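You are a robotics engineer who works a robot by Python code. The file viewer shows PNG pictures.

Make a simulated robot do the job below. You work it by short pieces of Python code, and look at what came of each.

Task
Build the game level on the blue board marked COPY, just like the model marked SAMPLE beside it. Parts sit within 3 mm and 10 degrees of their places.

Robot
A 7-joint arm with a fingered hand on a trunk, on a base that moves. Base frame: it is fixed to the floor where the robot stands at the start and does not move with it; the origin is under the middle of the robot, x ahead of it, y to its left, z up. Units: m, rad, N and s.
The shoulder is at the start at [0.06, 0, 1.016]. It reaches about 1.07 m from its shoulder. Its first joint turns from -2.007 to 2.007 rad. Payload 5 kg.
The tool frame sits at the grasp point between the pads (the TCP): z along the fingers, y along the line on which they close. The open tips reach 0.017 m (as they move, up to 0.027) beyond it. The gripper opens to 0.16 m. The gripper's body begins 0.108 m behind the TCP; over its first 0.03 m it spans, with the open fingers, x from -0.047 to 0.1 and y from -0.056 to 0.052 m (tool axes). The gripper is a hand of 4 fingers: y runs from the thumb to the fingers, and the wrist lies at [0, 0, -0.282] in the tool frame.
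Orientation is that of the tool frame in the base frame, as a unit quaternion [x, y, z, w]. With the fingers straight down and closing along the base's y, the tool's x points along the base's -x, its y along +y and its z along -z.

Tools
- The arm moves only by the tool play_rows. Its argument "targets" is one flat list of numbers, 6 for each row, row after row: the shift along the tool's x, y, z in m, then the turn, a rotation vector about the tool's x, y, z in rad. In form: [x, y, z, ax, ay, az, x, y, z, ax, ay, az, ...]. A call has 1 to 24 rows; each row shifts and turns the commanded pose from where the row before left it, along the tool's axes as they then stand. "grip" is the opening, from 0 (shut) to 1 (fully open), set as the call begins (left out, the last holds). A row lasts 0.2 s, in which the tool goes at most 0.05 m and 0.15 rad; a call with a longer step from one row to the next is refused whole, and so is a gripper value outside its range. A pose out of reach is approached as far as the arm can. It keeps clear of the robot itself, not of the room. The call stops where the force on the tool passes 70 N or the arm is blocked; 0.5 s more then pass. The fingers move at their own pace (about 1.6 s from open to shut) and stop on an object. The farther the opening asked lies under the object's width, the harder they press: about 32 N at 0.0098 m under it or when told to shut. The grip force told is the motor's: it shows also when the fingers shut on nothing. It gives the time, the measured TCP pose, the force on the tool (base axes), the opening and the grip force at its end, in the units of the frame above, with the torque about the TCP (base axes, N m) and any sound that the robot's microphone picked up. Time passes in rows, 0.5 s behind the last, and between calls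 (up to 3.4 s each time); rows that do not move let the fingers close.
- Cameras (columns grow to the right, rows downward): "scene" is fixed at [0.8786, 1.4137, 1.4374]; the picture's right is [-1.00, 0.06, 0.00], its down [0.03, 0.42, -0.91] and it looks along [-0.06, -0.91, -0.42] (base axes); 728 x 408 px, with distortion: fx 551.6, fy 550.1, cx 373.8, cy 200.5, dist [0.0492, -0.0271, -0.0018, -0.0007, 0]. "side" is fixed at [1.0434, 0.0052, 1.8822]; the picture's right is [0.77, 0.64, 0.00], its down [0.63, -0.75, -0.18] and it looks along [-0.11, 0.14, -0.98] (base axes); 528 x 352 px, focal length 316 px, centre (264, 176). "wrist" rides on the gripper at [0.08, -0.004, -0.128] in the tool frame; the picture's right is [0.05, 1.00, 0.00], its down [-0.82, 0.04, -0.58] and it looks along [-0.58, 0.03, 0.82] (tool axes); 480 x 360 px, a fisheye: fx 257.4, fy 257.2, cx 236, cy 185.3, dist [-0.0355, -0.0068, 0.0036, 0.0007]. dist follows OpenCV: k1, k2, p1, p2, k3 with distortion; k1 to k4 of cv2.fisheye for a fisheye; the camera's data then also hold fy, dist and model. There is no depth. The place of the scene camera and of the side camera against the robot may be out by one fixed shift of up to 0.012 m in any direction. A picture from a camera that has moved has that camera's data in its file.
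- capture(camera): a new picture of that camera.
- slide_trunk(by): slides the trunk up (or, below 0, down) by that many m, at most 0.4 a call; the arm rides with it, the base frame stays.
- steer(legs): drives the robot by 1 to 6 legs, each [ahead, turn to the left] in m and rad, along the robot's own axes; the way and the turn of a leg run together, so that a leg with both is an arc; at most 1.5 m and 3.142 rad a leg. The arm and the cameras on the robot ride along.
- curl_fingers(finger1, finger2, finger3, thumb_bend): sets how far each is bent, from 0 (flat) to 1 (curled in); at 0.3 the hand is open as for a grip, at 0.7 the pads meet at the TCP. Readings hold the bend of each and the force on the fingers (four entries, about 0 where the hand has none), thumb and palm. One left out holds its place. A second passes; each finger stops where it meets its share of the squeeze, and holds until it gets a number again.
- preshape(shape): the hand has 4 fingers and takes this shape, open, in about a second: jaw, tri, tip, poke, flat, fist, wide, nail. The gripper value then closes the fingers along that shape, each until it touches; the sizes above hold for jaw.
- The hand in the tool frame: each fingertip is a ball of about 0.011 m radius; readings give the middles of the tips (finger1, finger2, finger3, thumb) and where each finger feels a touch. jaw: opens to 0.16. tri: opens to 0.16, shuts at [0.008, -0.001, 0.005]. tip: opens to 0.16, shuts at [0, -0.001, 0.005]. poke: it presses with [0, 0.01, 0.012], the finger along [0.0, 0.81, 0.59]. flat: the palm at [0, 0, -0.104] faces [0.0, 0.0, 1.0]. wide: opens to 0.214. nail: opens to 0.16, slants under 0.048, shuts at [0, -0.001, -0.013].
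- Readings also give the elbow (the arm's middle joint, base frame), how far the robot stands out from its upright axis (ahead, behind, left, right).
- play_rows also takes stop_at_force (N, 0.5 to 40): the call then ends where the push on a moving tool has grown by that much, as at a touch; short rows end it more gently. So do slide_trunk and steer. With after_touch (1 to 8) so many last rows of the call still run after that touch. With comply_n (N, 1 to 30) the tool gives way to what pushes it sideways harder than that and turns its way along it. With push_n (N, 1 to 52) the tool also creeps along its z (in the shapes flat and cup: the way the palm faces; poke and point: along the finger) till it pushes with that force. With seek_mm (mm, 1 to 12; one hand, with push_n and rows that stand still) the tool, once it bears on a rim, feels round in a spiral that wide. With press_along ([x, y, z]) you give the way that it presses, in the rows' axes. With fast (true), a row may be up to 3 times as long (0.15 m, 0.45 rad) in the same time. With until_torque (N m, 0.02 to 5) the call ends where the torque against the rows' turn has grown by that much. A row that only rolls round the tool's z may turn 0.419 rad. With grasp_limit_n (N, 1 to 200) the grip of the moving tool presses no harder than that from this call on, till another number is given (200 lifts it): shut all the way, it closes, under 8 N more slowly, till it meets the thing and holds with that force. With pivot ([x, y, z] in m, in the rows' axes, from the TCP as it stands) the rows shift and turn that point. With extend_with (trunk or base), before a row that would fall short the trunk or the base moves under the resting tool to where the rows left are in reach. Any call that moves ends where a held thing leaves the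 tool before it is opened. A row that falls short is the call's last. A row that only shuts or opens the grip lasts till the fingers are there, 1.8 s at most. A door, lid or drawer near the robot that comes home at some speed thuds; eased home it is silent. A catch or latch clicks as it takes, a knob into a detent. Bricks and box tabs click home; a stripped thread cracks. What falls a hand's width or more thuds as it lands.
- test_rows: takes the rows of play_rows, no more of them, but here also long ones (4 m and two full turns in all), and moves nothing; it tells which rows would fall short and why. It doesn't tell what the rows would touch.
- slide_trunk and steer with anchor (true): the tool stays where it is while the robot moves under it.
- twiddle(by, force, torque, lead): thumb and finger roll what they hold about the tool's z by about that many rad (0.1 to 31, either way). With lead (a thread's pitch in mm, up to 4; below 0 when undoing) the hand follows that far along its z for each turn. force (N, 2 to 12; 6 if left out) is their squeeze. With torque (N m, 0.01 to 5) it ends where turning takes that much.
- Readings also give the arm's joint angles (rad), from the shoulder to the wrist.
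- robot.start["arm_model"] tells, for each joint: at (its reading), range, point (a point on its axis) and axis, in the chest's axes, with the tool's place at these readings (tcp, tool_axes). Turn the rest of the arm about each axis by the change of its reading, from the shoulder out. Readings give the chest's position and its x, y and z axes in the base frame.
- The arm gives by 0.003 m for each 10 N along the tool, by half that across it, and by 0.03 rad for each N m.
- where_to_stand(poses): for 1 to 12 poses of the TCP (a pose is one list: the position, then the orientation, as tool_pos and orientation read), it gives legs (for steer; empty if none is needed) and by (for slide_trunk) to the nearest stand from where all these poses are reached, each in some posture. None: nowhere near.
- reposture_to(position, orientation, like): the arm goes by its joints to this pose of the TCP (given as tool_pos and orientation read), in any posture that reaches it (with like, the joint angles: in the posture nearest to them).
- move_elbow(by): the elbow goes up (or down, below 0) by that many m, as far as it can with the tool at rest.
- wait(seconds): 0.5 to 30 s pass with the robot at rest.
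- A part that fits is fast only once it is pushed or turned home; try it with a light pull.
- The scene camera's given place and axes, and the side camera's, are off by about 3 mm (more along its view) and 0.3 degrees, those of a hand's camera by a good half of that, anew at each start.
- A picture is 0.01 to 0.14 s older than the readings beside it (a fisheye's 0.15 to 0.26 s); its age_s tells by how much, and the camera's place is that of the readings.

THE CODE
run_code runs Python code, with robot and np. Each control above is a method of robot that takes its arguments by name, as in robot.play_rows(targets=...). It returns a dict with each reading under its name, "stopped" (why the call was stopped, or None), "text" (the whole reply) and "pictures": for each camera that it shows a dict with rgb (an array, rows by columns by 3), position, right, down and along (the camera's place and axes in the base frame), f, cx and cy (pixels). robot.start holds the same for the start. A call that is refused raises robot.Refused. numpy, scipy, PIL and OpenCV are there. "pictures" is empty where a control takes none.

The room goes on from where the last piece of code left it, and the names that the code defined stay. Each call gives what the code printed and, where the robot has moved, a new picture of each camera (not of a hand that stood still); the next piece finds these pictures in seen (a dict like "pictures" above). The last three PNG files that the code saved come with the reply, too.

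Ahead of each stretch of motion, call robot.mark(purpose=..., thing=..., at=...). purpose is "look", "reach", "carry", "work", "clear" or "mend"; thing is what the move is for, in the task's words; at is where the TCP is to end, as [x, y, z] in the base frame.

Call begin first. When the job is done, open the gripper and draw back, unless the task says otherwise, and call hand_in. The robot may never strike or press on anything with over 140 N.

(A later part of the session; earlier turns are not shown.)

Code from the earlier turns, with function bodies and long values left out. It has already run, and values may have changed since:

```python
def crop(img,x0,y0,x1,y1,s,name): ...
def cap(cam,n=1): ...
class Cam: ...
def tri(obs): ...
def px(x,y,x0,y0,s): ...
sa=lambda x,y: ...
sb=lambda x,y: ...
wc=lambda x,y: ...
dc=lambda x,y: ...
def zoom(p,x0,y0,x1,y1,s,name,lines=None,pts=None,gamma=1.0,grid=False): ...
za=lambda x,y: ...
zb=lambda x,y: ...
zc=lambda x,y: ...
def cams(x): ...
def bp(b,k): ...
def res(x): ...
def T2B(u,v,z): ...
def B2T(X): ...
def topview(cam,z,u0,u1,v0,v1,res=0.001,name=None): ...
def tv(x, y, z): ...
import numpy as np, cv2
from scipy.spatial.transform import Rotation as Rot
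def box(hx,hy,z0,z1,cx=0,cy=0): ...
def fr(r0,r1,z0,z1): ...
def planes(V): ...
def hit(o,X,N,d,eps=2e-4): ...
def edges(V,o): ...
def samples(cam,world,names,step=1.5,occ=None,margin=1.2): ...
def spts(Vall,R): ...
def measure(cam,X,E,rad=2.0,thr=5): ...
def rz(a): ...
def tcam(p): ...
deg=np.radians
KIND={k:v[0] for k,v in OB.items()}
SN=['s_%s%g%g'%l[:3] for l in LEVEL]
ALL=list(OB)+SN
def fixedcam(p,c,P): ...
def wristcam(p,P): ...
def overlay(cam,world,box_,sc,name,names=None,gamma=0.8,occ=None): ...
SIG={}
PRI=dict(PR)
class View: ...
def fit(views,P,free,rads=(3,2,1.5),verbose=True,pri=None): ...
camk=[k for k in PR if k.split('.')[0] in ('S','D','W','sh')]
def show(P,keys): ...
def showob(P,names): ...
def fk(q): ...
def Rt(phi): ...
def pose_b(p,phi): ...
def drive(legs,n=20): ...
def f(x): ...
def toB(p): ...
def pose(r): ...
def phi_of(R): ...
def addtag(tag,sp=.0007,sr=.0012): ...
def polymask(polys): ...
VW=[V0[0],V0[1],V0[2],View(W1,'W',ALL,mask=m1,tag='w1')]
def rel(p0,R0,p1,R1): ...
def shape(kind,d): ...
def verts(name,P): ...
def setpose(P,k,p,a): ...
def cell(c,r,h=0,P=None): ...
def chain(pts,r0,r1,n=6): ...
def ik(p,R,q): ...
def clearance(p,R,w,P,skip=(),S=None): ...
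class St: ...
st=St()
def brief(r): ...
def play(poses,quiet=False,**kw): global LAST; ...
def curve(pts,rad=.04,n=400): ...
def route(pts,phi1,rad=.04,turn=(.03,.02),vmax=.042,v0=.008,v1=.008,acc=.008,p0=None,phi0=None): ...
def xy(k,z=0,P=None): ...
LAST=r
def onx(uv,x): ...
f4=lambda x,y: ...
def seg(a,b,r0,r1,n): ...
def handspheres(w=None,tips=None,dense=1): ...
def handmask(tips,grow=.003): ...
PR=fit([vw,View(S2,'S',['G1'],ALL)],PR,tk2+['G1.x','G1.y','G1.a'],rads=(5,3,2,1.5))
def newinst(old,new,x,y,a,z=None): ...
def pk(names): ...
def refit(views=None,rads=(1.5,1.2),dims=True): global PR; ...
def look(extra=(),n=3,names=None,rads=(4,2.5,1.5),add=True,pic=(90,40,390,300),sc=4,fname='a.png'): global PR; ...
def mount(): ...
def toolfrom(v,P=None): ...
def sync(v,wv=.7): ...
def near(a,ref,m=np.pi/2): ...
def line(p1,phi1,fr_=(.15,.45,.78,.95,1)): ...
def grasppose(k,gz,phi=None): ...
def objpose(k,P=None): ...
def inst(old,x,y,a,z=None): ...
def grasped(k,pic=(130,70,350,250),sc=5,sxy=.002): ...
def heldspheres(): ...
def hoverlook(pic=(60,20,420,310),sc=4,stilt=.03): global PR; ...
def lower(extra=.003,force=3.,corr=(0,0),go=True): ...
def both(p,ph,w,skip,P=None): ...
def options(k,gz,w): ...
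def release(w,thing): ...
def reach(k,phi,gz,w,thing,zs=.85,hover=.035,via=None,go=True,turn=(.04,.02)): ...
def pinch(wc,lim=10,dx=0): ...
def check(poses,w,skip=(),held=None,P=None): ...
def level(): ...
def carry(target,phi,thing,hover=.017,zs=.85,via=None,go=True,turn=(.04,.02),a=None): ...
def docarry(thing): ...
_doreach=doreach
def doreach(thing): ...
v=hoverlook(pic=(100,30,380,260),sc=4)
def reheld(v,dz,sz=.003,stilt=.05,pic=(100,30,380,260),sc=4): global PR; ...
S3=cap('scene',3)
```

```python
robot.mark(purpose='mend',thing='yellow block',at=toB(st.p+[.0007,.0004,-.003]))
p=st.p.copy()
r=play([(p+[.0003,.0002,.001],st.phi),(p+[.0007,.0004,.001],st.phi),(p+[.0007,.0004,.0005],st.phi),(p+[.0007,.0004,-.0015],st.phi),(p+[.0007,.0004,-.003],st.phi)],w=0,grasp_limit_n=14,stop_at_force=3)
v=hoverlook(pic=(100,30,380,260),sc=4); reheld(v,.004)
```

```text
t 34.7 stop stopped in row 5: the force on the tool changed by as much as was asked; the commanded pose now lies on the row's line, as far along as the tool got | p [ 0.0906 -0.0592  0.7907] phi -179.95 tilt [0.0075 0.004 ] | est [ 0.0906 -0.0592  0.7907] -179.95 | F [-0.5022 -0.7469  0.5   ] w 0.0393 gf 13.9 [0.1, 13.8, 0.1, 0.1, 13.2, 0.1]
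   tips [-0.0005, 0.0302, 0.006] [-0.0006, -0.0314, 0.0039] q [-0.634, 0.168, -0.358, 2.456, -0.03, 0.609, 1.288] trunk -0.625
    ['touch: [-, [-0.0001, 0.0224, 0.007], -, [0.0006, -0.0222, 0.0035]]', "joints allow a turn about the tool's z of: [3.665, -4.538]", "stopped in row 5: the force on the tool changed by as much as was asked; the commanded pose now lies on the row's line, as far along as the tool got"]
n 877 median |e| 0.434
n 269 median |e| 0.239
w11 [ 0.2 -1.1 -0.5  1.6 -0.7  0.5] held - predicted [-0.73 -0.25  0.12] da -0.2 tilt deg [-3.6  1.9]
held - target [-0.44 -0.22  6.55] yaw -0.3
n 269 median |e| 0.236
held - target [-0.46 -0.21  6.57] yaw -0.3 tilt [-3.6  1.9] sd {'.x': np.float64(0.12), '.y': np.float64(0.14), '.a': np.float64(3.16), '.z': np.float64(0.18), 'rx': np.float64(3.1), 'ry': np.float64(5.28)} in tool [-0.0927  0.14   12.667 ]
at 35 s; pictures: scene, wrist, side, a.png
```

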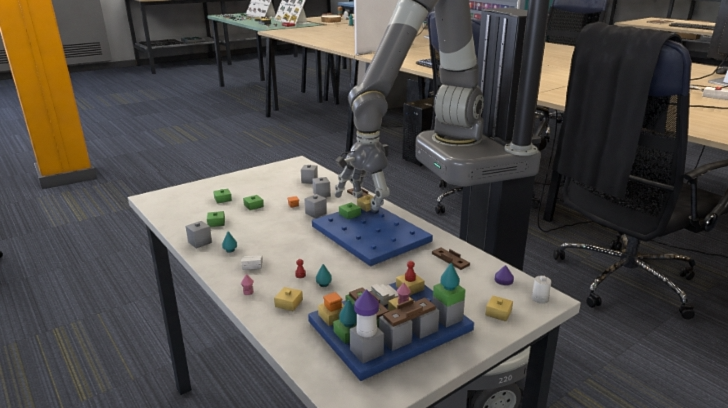

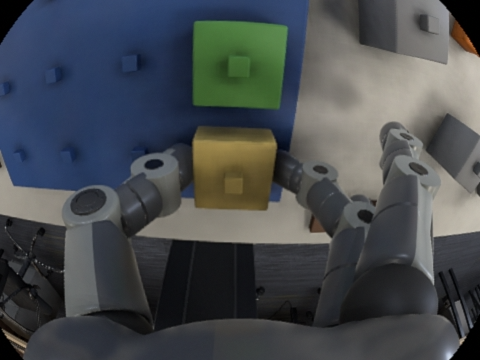

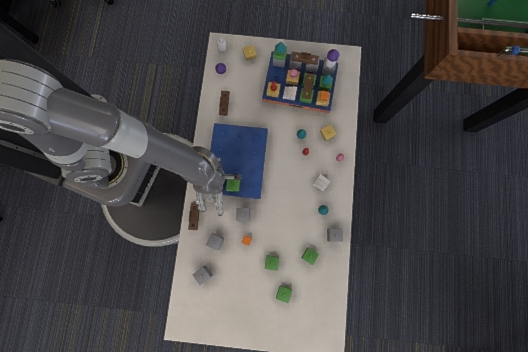

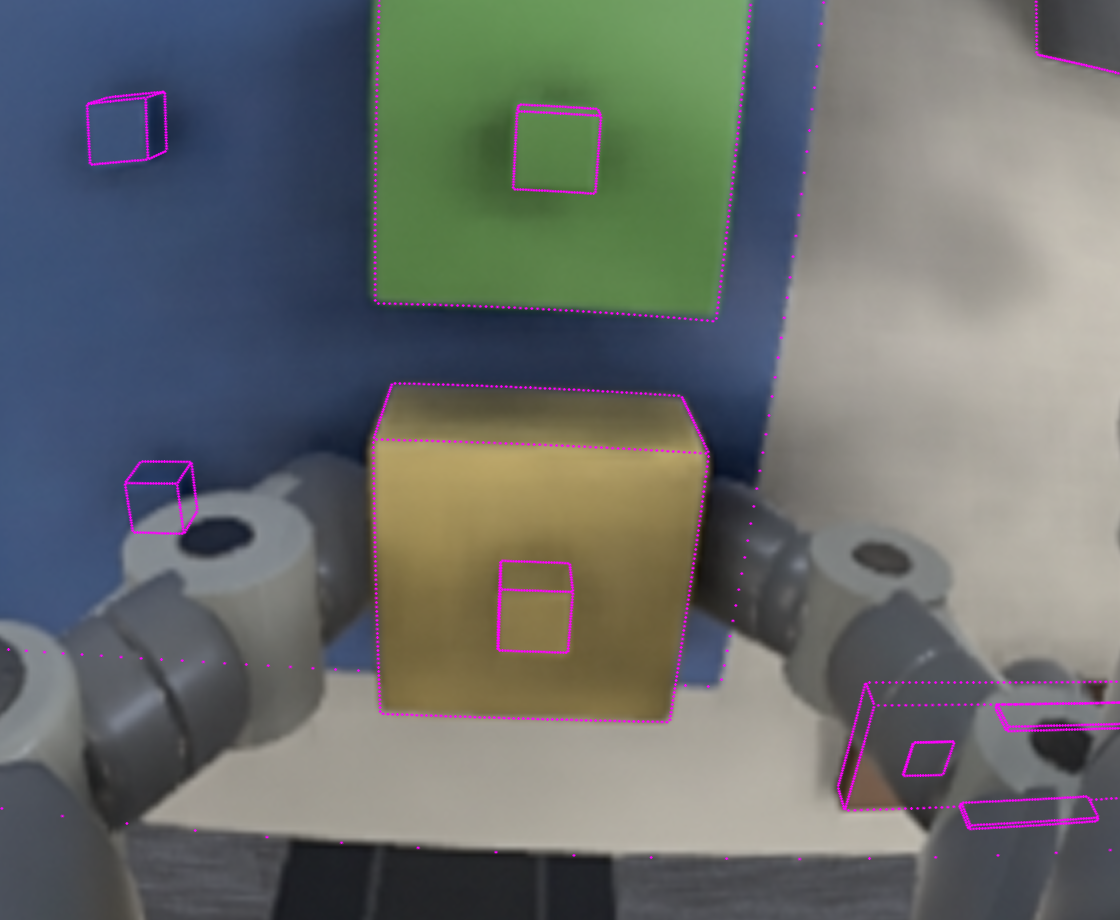

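```python
close=[x for x in VW if x.tag and int(x.tag[1:])>=2]
def sub(v,names): 
    return View(v.p,v.c,[k for k in v.present if k in names],v.present,mask=v.mask,tag=v.tag)
allnames={k for x in close for k in x.names if k not in SN and KIND[k] in('low','tall','board') and k!='sample'}
cv=[sub(x,allnames) for x in close]
tags=[x.tag+'.%d'%i for x in cv for i in range(6)]
Q=fit(cv,PR,[k for k in camk if k[0]=='W']+pk(sorted(allnames))+tags+['zt','bw','h1','h2','sw','sh','BW','BD','BT','pitch'],rads=(1.5,1.2,1.2))
print({k:(round(Q[k]*1000,2),round(fit.sd[k]*1000,2)) for k in ['zt','bw','h1','h2','sw','sh','BW','BD','BT','pitch']}); show(Q,[k for k in camk if k[0]=='W']); showob(Q,['copy'])
for i,m in enumerate(fit.M):
    e=fit.e[fit.st[i]:fit.st[i+1]]
    if len(e)>100: print(m[0].tag,m[1],len(e),np.median(np.abs(e)).round(2),end=' | ')
w4=[x for x in VW if x.tag=='w4'][0]
overlay(w4.cam(Q),{k:verts(k,Q) for k in w4.present},(185,115,285,210),12,'a.png',gamma=1)
overlay(v.cam(Q),{k:verts(k,Q) for k in v.present},(110,10,300,120),7,'b.png',gamma=.6);
```

```text
n 8415 median |e| 0.201
{'zt': (np.float64(748.18), np.float64(0.11)), 'bw': (np.float64(21.7), np.float64(0.04)), 'h1': (np.float64(23.21), np.float64(0.09)), 'h2': (np.float64(47.44), np.float64(0.11)), 'sw': (np.float64(4.67), np.float64(0.02)), 'sh': (np.float64(7.97), np.float64(0.05)), 'BW': (np.float64(129.23), np.float64(0.23)), 'BD': (np.float64(99.33), np.float64(0.18)), 'BT': (np.float64(20.85), np.float64(0.1)), 'pitch': (np.float64(61.88), np.float64(0.11))}
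W.0=2.3  W.1=-0.5  W.2=1.3  W.3=-3.1  W.4=2.9  W.5=0.5
copy -0.0015 0.0026 -0.0 | 
w2 Y2 225 0.2 | w2 G1b 107 0.22 | w2 G3 206 0.2 | w2 S4 186 0.23 | w3 copy 140 0.35 | w3 Y2 250 0.34 | w3 G1b 229 0.26 | w3 G2 136 0.15 | w4 Y2 301 0.27 | w4 G1b_1 217 0.22 | w4 S1 135 0.12 | w5 copy 280 0.22 | w5 Y2 232 0.21 | w5 S1 214 0.19 | w5 S2 132 0.15 | w6 copy 262 0.3 | w6 Y2 241 0.21 | w6 S1 267 0.18 | w7 copy 315 0.21 | w7 Y2 230 0.29 | w7 G1b_4 160 0.22 | w7 S1 127 0.17 | w8 copy 301 0.21 | w8 Y2_5 186 0.27 | w9 copy 283 0.21 | w9 G1b_4 255 0.14 | w9 S1 186 0.23 | w9 S2 111 0.16 | w10 copy 257 0.18 | w10 G1b_4 278 0.11 | w10 S1 200 0.19 | w11 copy 252 0.21 | w11 G1b_4 283 0.11 | w11 S1 205 0.2 |
at 35 s; pictures: a.png, b.png
```

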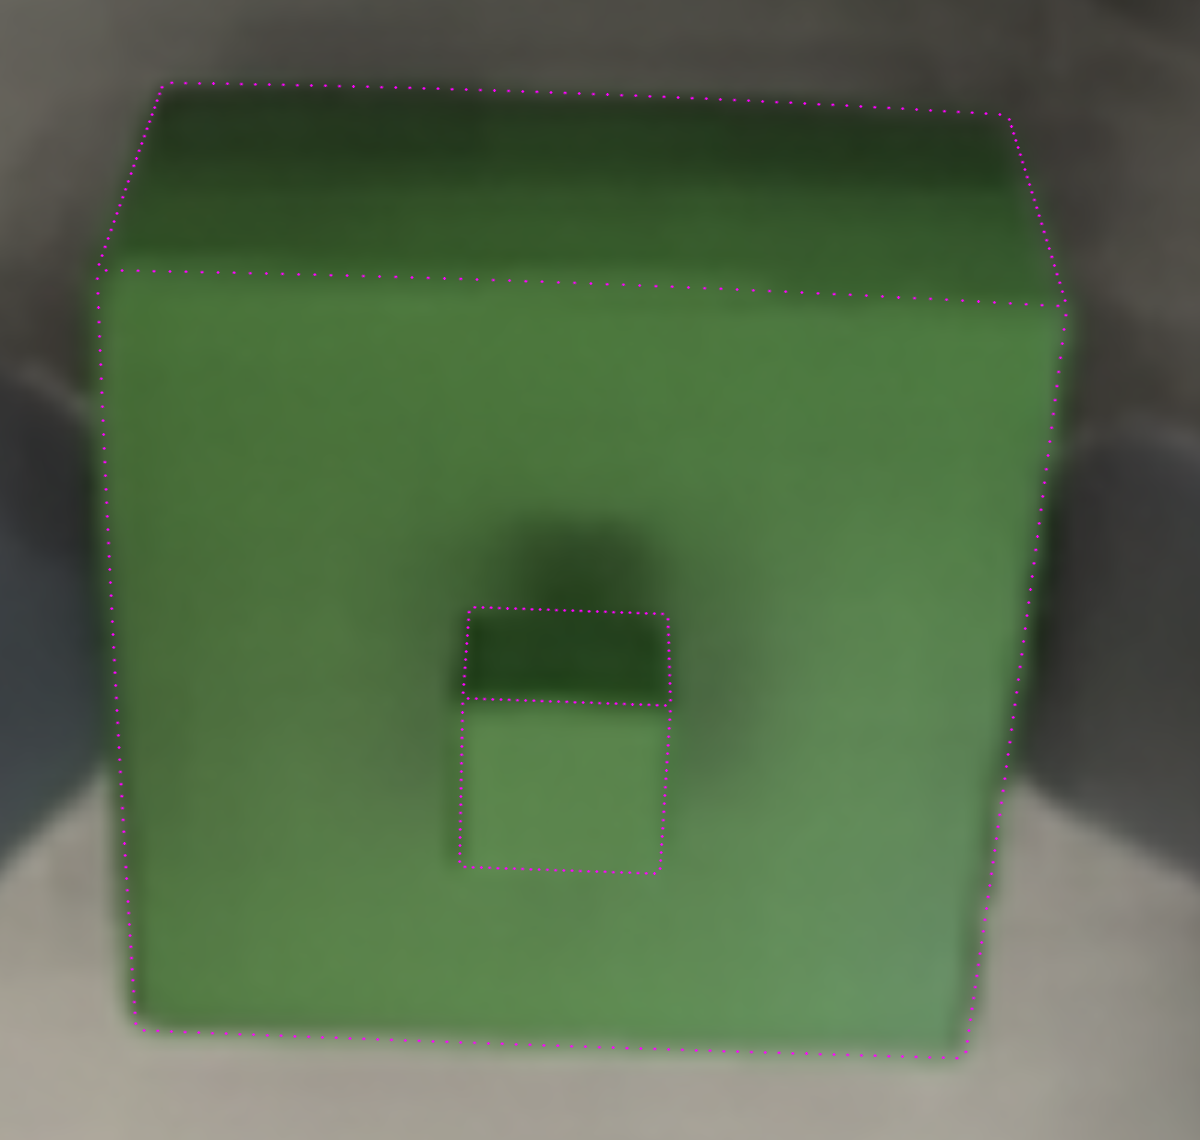

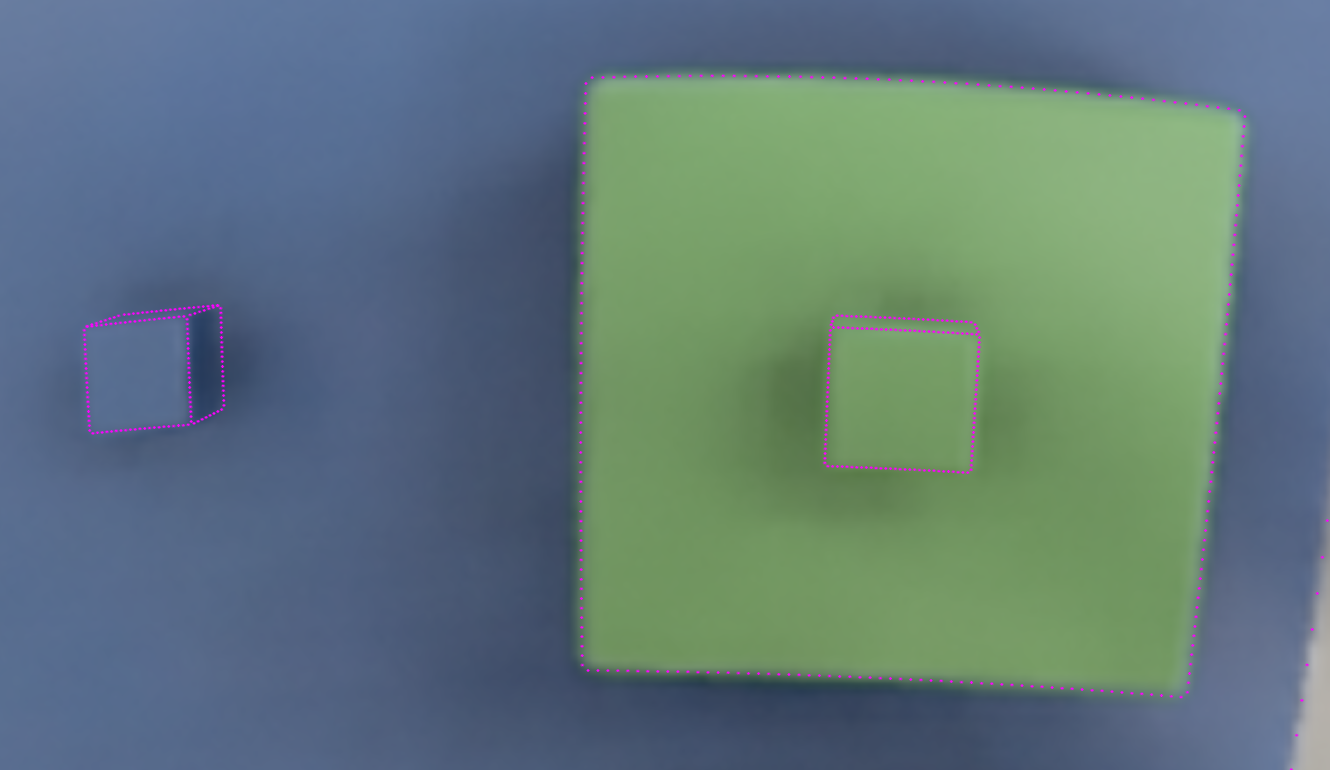

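```python
p=st.p.copy(); d=np.array([.0003,-.0009,0])
robot.mark(purpose='mend',thing='yellow block',at=toB(p+d-[0,0,.003]))
r=play([(p+[0,0,.0012],st.phi),(p+d+[0,0,.0015],st.phi),(p+d+[0,0,.001],st.phi),(p+d+[0,0,-.0015],st.phi),(p+d+[0,0,-.0035],st.phi)],stop_at_force=4)
v=hoverlook(pic=(100,30,380,260),sc=4); reheld(v,.004)
```

```text
t 36.3 stop stopped in row 5: the force on the tool changed by as much as was asked; the commanded pose now lies on the row's line, as far along as the tool got | p [ 0.0906 -0.0592  0.7905] phi -179.95 tilt [0.0075 0.004 ] | est [ 0.0906 -0.0592  0.7905] -179.95 | F [0.1388 0.0272 0.9   ] w 0.0398 gf 13.7 [0.0, 14.4, 0.0, 0.1, 14.0, 0.1]
   tips [-0.0005, 0.0302, 0.006] [-0.0006, -0.0314, 0.0039] q [-0.634, 0.168, -0.356, 2.456, -0.028, 0.609, 1.288] trunk -0.625
    ['touch: [-, [-0.0004, 0.022, 0.0052], -, [-0.0007, -0.0219, 0.0039]]', "joints allow a turn about the tool's z of: [3.665, -4.538]", "stopped in row 5: the force on the tool changed by as much as was asked; the commanded pose now lies on the row's line, as far along as the tool got"]
n 858 median |e| 0.411
n 248 median |e| 0.22
w12 [ 0.2 -1.  -0.5  1.3 -1.   0.7] held - predicted [ 0.07 -0.02  0.07] da 0.4 tilt deg [-3.5  0.9]
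held - target [-0.45 -0.27  6.44] yaw 0.0
n 248 median |e| 0.216
held - target [-0.43 -0.25  6.46] yaw 0.1 tilt [-3.5  0.9] sd {'.x': np.float64(0.12), '.y': np.float64(0.14), '.a': np.float64(3.35), '.z': np.float64(0.18), 'rx': np.float64(3.09), 'ry': np.float64(5.83)} in tool [-0.0894  0.2332 12.5779]
at 36 s; pictures: scene, wrist, side, a.png
```

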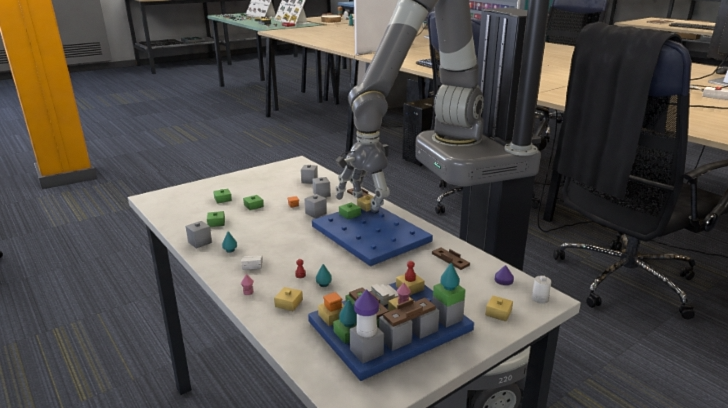

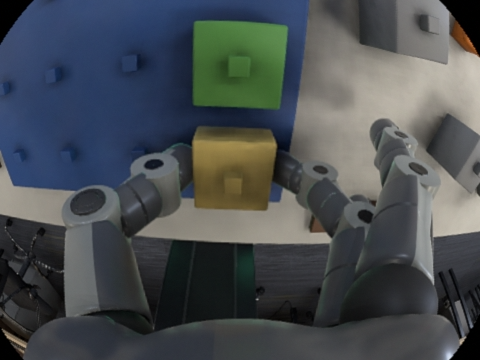

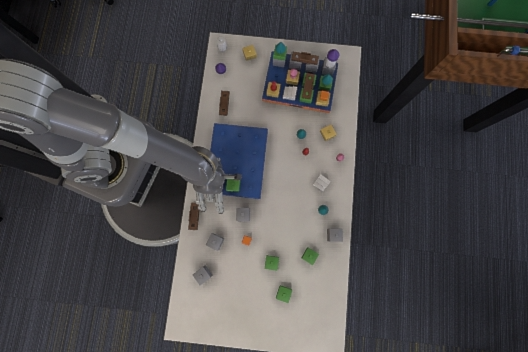

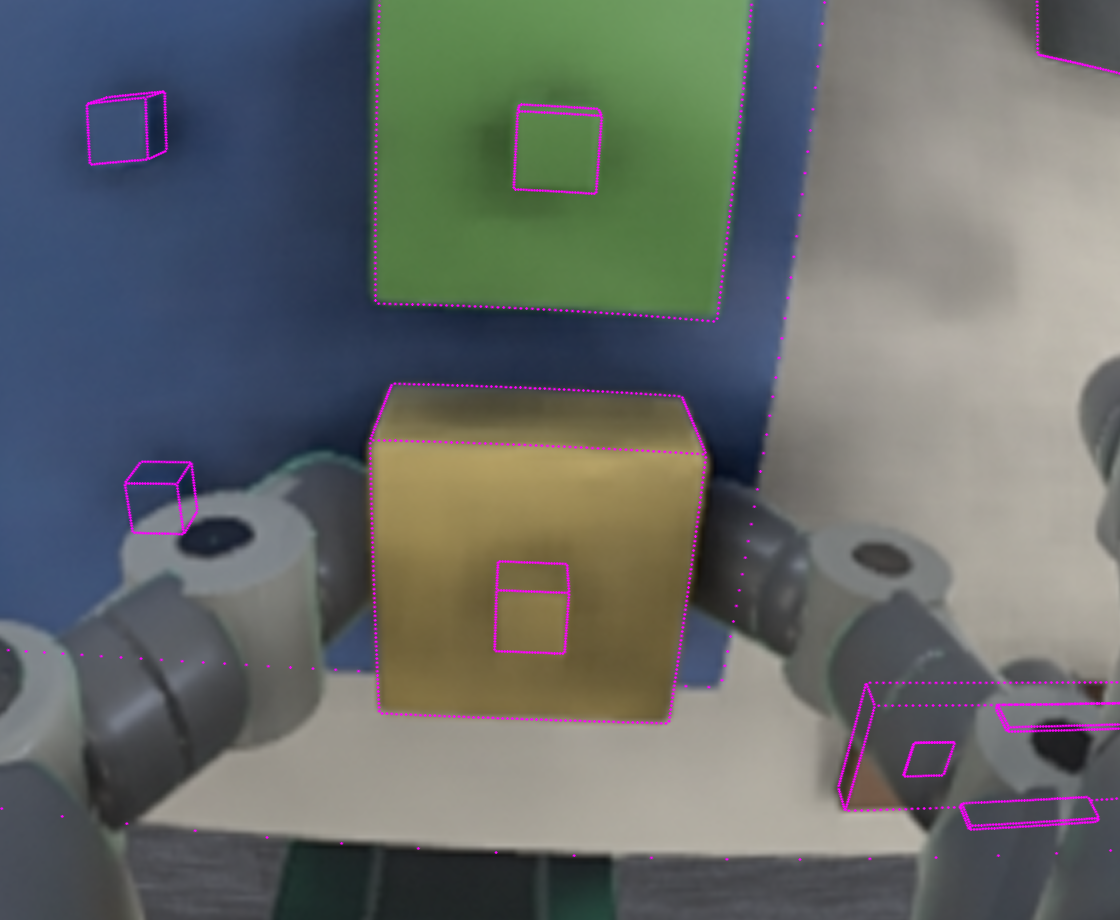

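```python
robot.mark(purpose='mend',thing='yellow block',at=toB(st.p-[0,0,.003]))
r=play([(st.p,st.phi)]*3,push_n=5,seek_mm=2)
v=hoverlook(pic=(100,30,380,260),sc=4); reheld(v,.004)
```

```text
t 53.4 stop None | p [ 0.0912 -0.0589  0.7903] phi -179.95 tilt [0.0037 0.0052] | est [ 0.0912 -0.0589  0.7903] -179.95 | F [-0.1374  0.3334  1.2   ] w 0.0403 gf 14.6 [0.0, 13.5, 0.0, 0.0, 13.6, 0.0]
   tips [-0.0005, 0.0302, 0.006] [0.0001, -0.0307, 0.0039] q [-0.625, 0.171, -0.349, 2.452, -0.031, 0.613, 1.286] trunk -0.625
    ['mean force: [-0.05, -0.52, 2.44]', 'touch: [-, [-0.001, 0.0223, 0.006], -, [-0.0006, -0.0218, 0.004]]', "joints allow a turn about the tool's z of: [3.665, -4.538]", 'the tool went since the first touch: [0.0006, -0.0003, -0.0001]']
n 863 median |e| 0.41
n 264 median |e| 0.258
w13 [ 0.7 -1.  -0.9  2.  -0.3  0.7] held - predicted [-0.03 -0.21  0.5 ] da -0.1 tilt deg [-5.5  1.9]
held - target [ 0.04 -0.16  6.8 ] yaw -0.1
n 264 median |e| 0.258
held - target [ 0.01 -0.07  6.94] yaw -0.1 tilt [-5.4  2. ] sd {'.x': np.float64(0.12), '.y': np.float64(0.14), '.a': np.float64(3.22), '.z': np.float64(0.18), 'rx': np.float64(3.12), 'ry': np.float64(5.41)} in tool [-0.1992  0.1685 11.9371]
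at 53 s; pictures: scene, wrist, side, a.png
```

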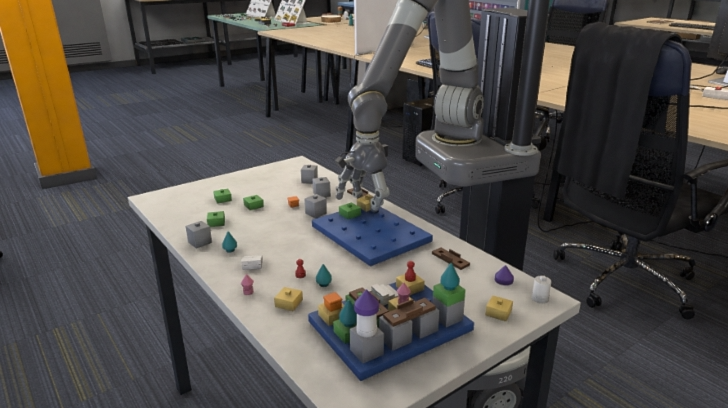

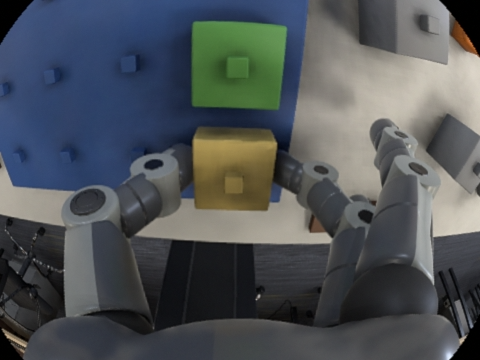

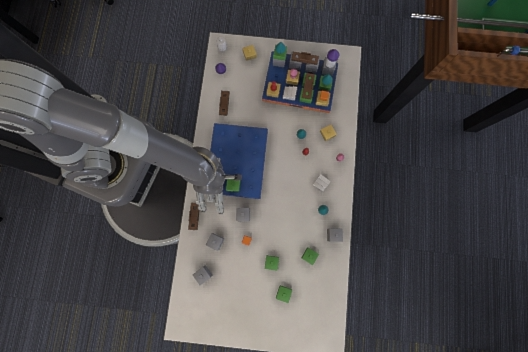

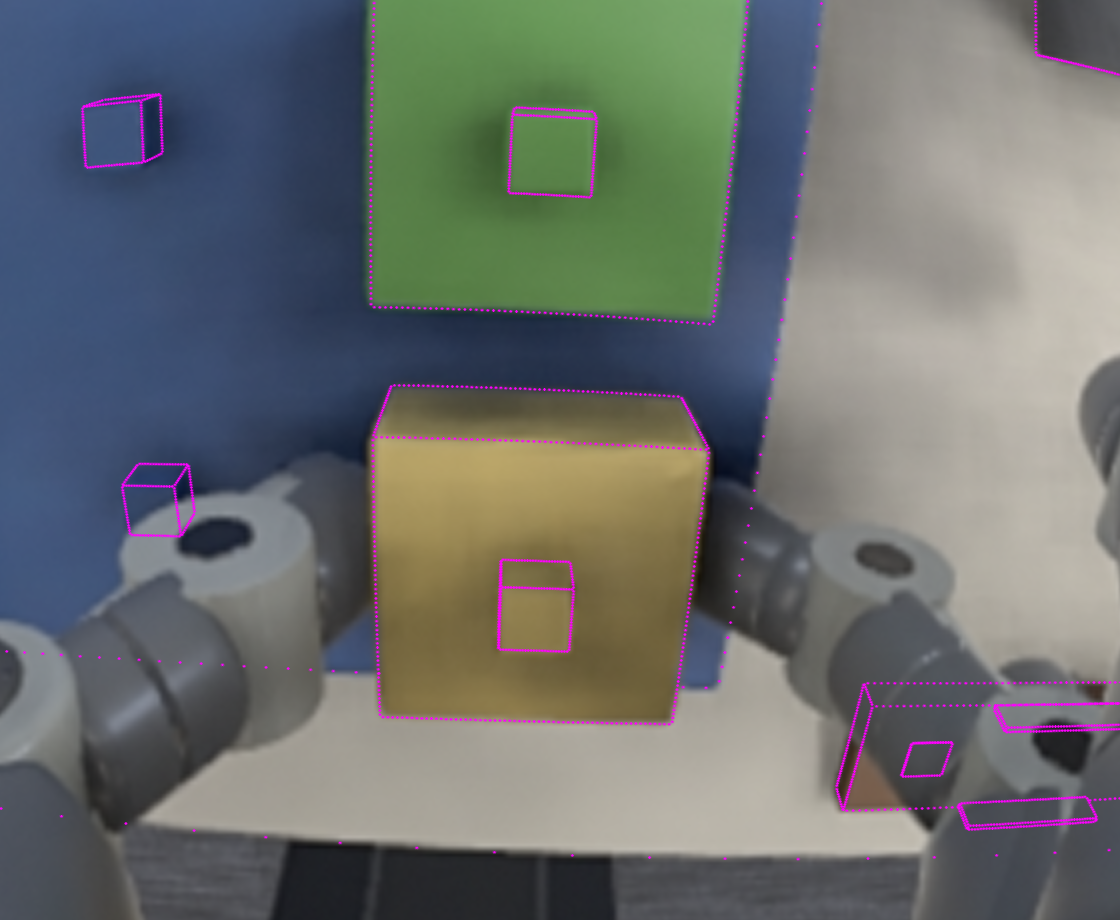

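```python
def localfit(v,P,refs,h,zfix=None,loose=3):
    P=dict(P); t=[v.tag+'.%d'%i for i in range(6)]; old={k:SIG[k] for k in t}
    for k in t: SIG[k]*=loose
    P=fit([View(v.p,'W',refs,v.present,mask=v.mask,tag=v.tag)],P,t,rads=(3,2,1.5,1.2),verbose=False); sd=[fit.sd[k] for k in t]; e=np.median(np.abs(fit.e)); SIG.update(old)
    tg=cell(3,0,0,P); pri=dict(PRI); pri[h+'.z']=tg[2]+(zfix or .007); SIG[h+'.z']=.00005 if zfix else .003; P[h+'.z']=pri[h+'.z']
    P=fit([View(v.p,'W',[h],v.present,mask=v.mask,tag=v.tag)],P,pk([h])+[h+e for e in('.z','.rx','.ry')],rads=(3,2,1.5,1.2),verbose=False,pri=pri)
    print(v.tag,refs,'e %.2f %.2f'%(e,np.median(np.abs(fit.e))),'off',((objpose(h,P)[0]-tg)*1000).round(2),'tilt',np.degrees([P[h+'.rx'],P[h+'.ry']]).round(1),'tag',(np.array([P[k] for k in t])*1000).round(1),'sd',(np.array(sd)*1000).round(2)); return P
Q2=dict(PR); Q2.update({k:x for k,x in Q.items()})
for P_ in (PR,Q2):
    for refs in (['copy'],['copy','G1b_4','S1','S2']):
        localfit(v,P_,refs,st.held); Pl=localfit(v,P_,refs,st.held,zfix=.0075)
Pl=localfit(v,Q2,['copy'],st.held,zfix=.0075); showob(Q2,['G1b_4']); print(cell(3,1,0,Q2))
overlay(v.cam(Pl),{k:verts(k,Pl) for k in v.present},(0,0,330,230),4.5,'a.png',gamma=.6)
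w9=[x for x in VW if x.tag=='w9'][0]; zoom(w9.p,335,175,405,225,16,'b.png',gamma=.6)
S3=cap('scene',3); zoom(S3,325,170,405,235,14,'c.png',gamma=.7);
```

```text
w13 ['copy'] e 0.20 0.26 off [-0.06  0.43  7.03] tilt [-5.4  2. ] tag [ 0.6 -0.5 -0.8  2.  -0.5  1.1] sd [0.24 0.32 0.17 2.04 1.38 1.  ]
w13 ['copy'] e 0.20 0.28 off [-0.15  0.73  7.48] tilt [-5.3  2.2] tag [ 0.6 -0.5 -0.8  2.  -0.5  1.1] sd [0.24 0.32 0.17 2.04 1.38 1.  ]
w13 ['copy', 'G1b_4', 'S1', 'S2'] e 0.31 0.26 off [-0.06  0.03  6.86] tilt [-5.2  2. ] tag [ 0.7 -1.3 -0.7  5.4 -0.   0.6] sd [0.08 0.16 0.07 1.14 0.49 0.35]
w13 ['copy', 'G1b_4', 'S1', 'S2'] e 0.31 0.29 off [-0.2   0.44  7.48] tilt [-5.   2.3] tag [ 0.7 -1.3 -0.7  5.4 -0.   0.6] sd [0.08 0.16 0.07 1.14 0.49 0.35]
w13 ['copy'] e 0.17 0.24 off [-0.04  0.27  7.04] tilt [-5.4  2. ] tag [-0.1 -0.2 -1.1  1.2  0.2  0.5] sd [0.25 0.32 0.17 2.07 1.41 1.  ]
w13 ['copy'] e 0.17 0.27 off [-0.14  0.55  7.48] tilt [-5.3  2.2] tag [-0.1 -0.2 -1.1  1.2  0.2  0.5] sd [0.25 0.32 0.17 2.07 1.41 1.  ]
w13 ['copy', 'G1b_4', 'S1', 'S2'] e 0.15 0.24 off [-0.06  0.18  7.08] tilt [-5.4  1.9] tag [-0.1 -0.3 -1.   1.9 -0.3 -0.2] sd [0.07 0.14 0.06 1.05 0.47 0.29]
w13 ['copy', 'G1b_4', 'S1', 'S2'] e 0.15 0.27 off [-0.14  0.44  7.48] tilt [-5.3  2.1] tag [-0.1 -0.3 -1.   1.9 -0.3 -0.2] sd [0.07 0.14 0.06 1.05 0.47 0.29]
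w13 ['copy'] e 0.17 0.27 off [-0.14  0.55  7.48] tilt [-5.3  2.2] tag [-0.1 -0.2 -1.1  1.2  0.2  0.5] sd [0.25 0.32 0.17 2.07 1.41 1.  ]
G1b_4 0.0909 0.0029 0.4 | 
[0.0913 0.0026 0.769 ]
at 53 s; pictures: a.png, b.png, c.png
```

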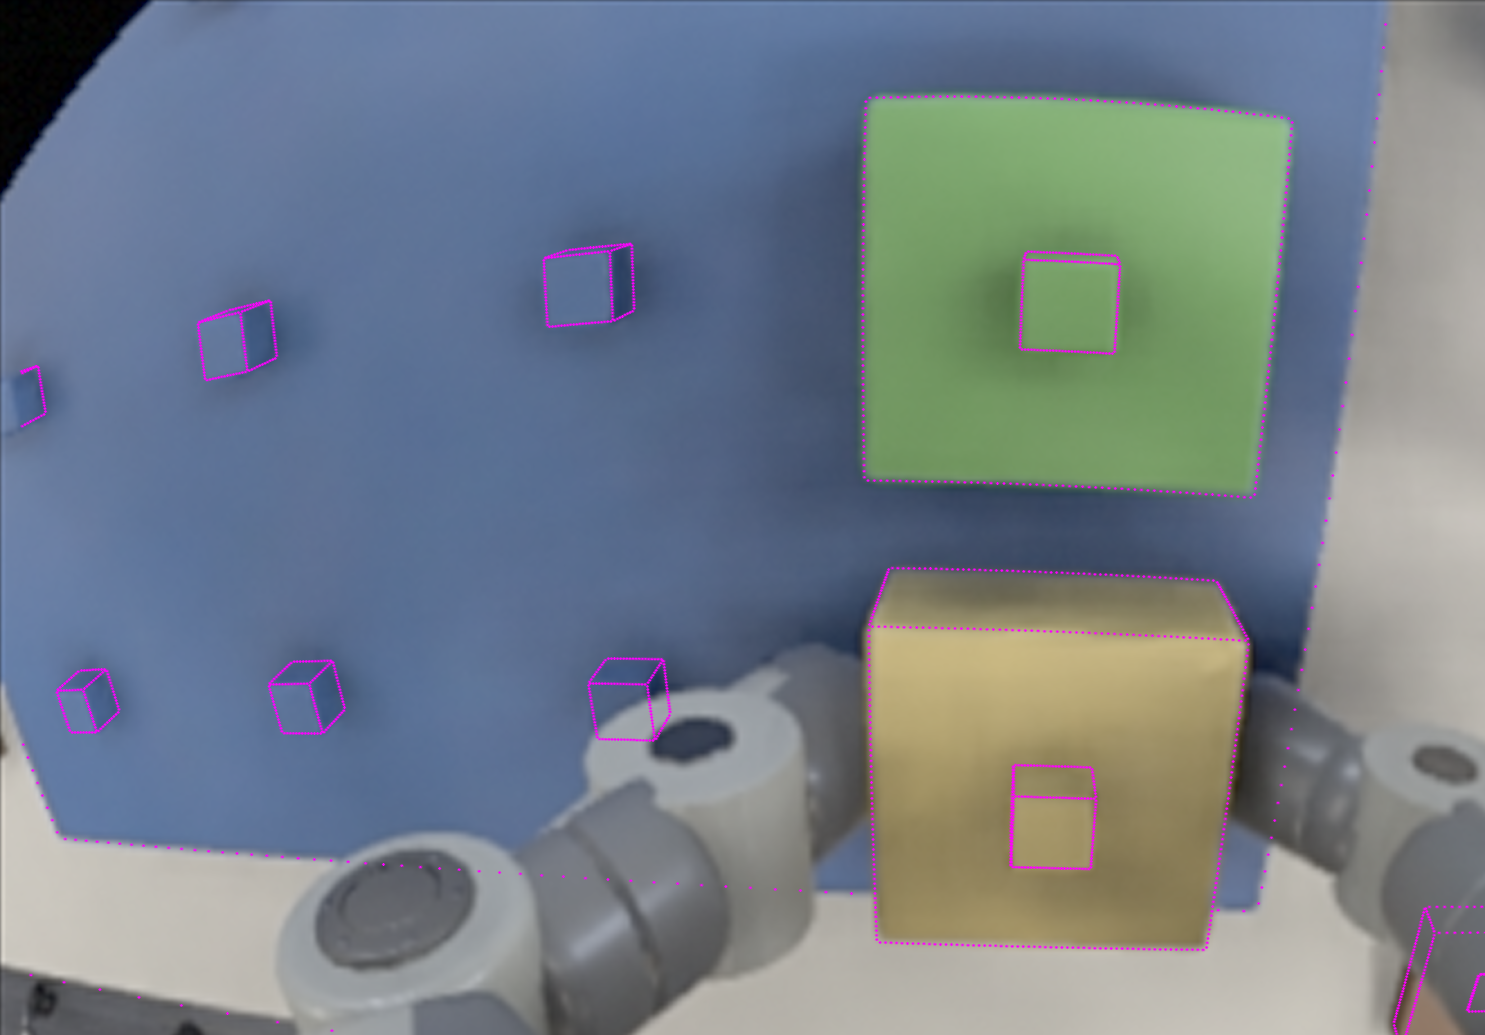

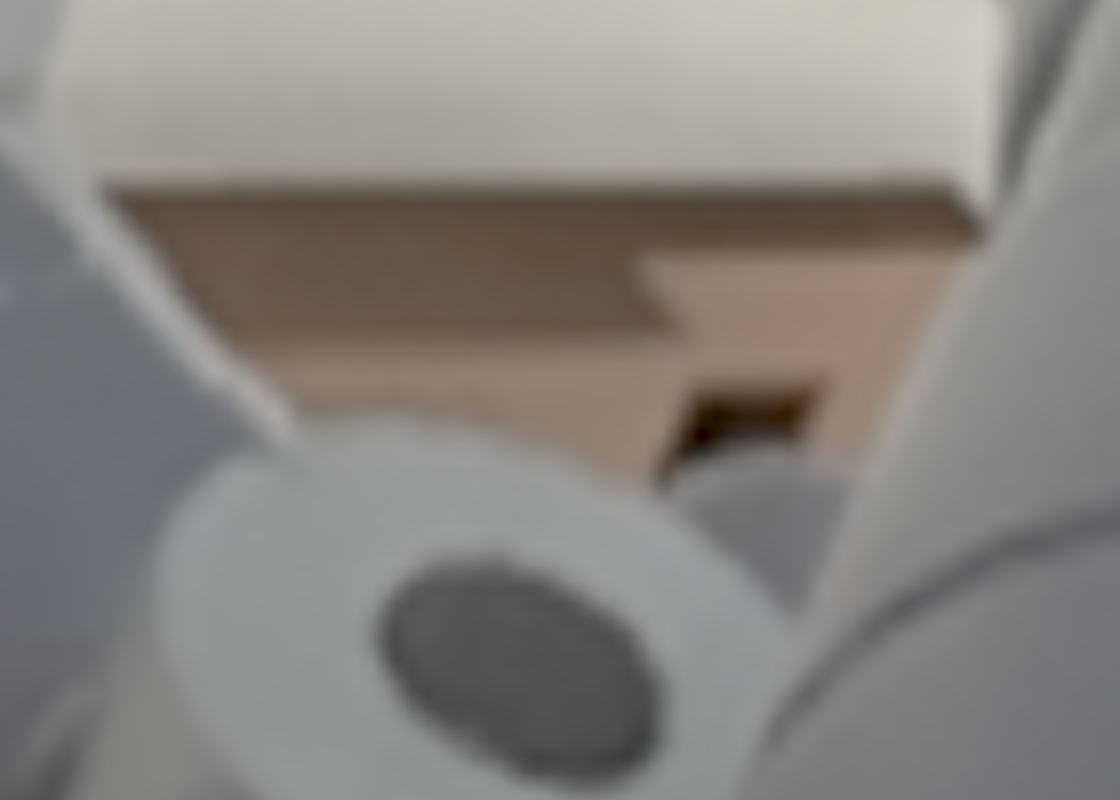

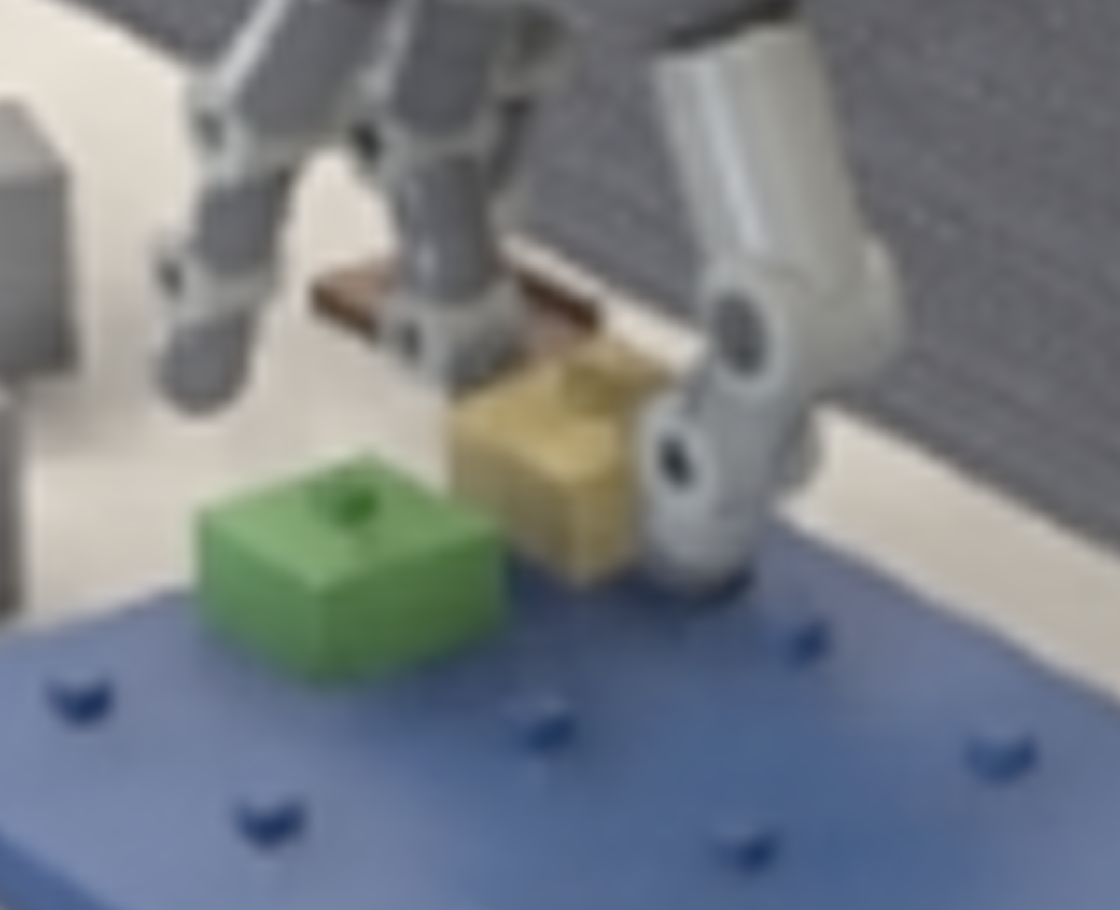

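```python
PR.update(Q)
p=st.p.copy(); d=np.array([0,-.0016,0])
robot.mark(purpose='mend',thing='yellow block',at=toB(p+d-[0,0,.003]))
r=play([(p+[0,0,.0012],st.phi),(p+d*.5+[0,0,.0012],st.phi),(p+d+[0,0,.001],st.phi),(p+d+[0,0,.0005],st.phi),(p+d+[0,0,-.0015],st.phi),(p+d+[0,0,-.003],st.phi)],stop_at_force=3.5)
st.target=(cell(3,0),st.target[1])
v=hoverlook(pic=(100,30,380,260),sc=4); reheld(v,.004); localfit(v,PR,['copy'],st.held);
```

```text
t 55.1 stop stopped in row 6: the force on the tool changed by as much as was asked; the commanded pose now lies on the row's line, as far along as the tool got | p [ 0.0906 -0.0583  0.7899] phi 179.91 tilt [0.0037 0.0052] | est [ 0.0906 -0.0583  0.7899] -180.09 | F [1.0573 0.8556 1.3   ] w 0.0403 gf 13.5 [0.1, 13.8, 0.1, 0.0, 13.8, 0.1]
   tips [-0.0005, 0.0302, 0.006] [0.0001, -0.0307, 0.0039] q [-0.627, 0.168, -0.351, 2.457, -0.033, 0.611, 1.292] trunk -0.625
    ['touch: [-, [0.0005, 0.0223, 0.0061], -, [0.0004, -0.0214, 0.0043]]', "joints allow a turn about the tool's z of: [3.665, -4.538]", "stopped in row 6: the force on the tool changed by as much as was asked; the commanded pose now lies on the row's line, as far along as the tool got"]
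n 886 median |e| 0.163
n 266 median |e| 0.231
w14 [-0.4  0.4 -0.5 -0.   0.3 -0.4] held - predicted [ 0.06  0.33 -0.09] da 0.1 tilt deg [-2.6  1.8]
held - target [-0.02 -0.67  6.94] yaw -0.3
n 266 median |e| 0.233
held - target [-0.   -0.66  6.92] yaw -0.2 tilt [-2.5  1.8] sd {'.x': np.float64(0.12), '.y': np.float64(0.14), '.a': np.float64(3.27), '.z': np.float64(0.18), 'rx': np.float64(2.95), 'ry': np.float64(5.19)} in tool [ 0.1224  0.3936 13.6302]
w14 ['copy'] e 0.19 0.22 off [ 0.03 -0.56  6.85] tilt [-2.5  1.8] tag [-0.3  0.4 -0.6  0.1  1.2  0.4] sd [0.24 0.32 0.17 2.01 1.34 0.99]
at 55 s; pictures: scene, wrist, side, a.png
```

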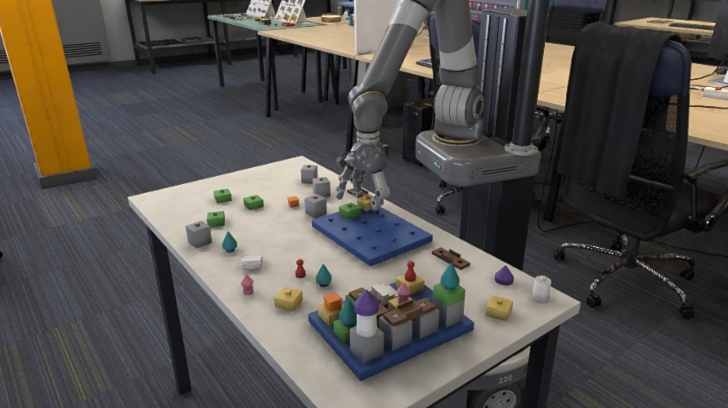

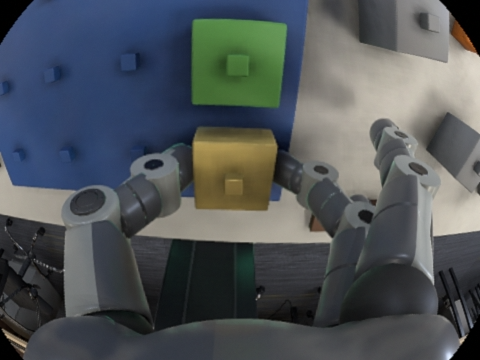

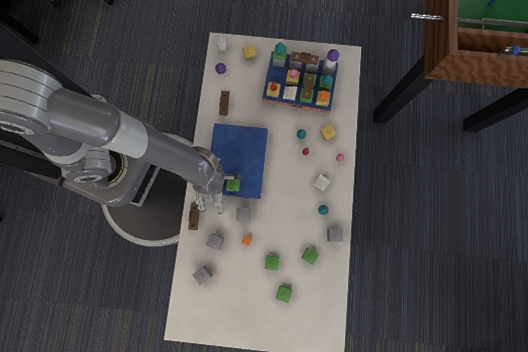

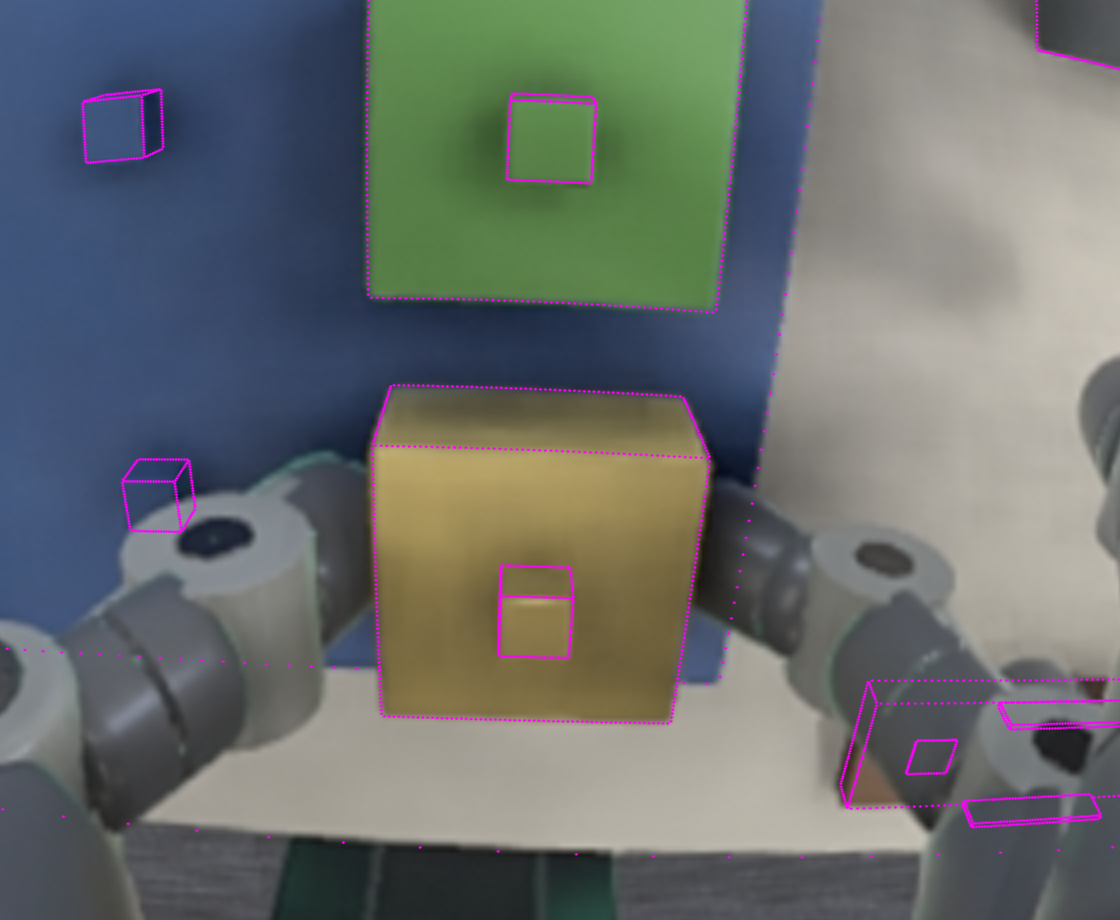

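```python
p=st.p.copy()
robot.mark(purpose='work',thing='yellow block',at=toB(p-[0,0,.003]))
r=play([(p+[0,.0003,0],st.phi)]*7,push_n=11)
v=hoverlook(pic=(100,30,380,260),sc=4); reheld(v,.004); localfit(v,PR,['copy'],st.held);
```

```text
t 56.7 stop None | p [ 0.0907 -0.0582  0.7897] phi -179.95 tilt [0.0037 0.0052] | est [ 0.0907 -0.0582  0.7897] -179.95 | F [ 0.053  -0.6381  8.5   ] w 0.0408 gf 14.0 [0.0, 18.2, 0.0, 0.1, 18.3, 0.0]
   tips [0.0001, 0.0301, 0.005] [0.0001, -0.0307, 0.0039] q [-0.623, 0.169, -0.349, 2.456, -0.03, 0.611, 1.286] trunk -0.625
    ['mean force: [-0.6, -0.76, 10.93]', 'touch: [-, [-0.0008, 0.0241, 0.0086], -, [-0.0014, -0.0251, 0.0075]]', "joints allow a turn about the tool's z of: [3.665, -4.538]"]
n 896 median |e| 0.172
n 266 median |e| 0.221
w15 [-0.5  0.3 -0.5  0.   0.4 -0.4] held - predicted [-0.03 -0.03  0.14] da -0.1 tilt deg [-2.6  1.9]
held - target [-0.04 -0.71  6.85] yaw -0.4
n 266 median |e| 0.221
held - target [-0.03 -0.69  6.89] yaw -0.4 tilt [-2.6  1.9] sd {'.x': np.float64(0.12), '.y': np.float64(0.14), '.a': np.float64(3.19), '.z': np.float64(0.18), 'rx': np.float64(2.91), 'ry': np.float64(5.08)} in tool [ 0.1183  0.3707 13.4554]
w15 ['copy'] e 0.21 0.21 off [-0.02 -0.6   6.81] tilt [-2.6  2. ] tag [-0.4  0.3 -0.5  0.4  1.2 -0.1] sd [0.24 0.32 0.17 1.99 1.33 0.96]
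at 57 s; pictures: scene, wrist, side, a.png
```

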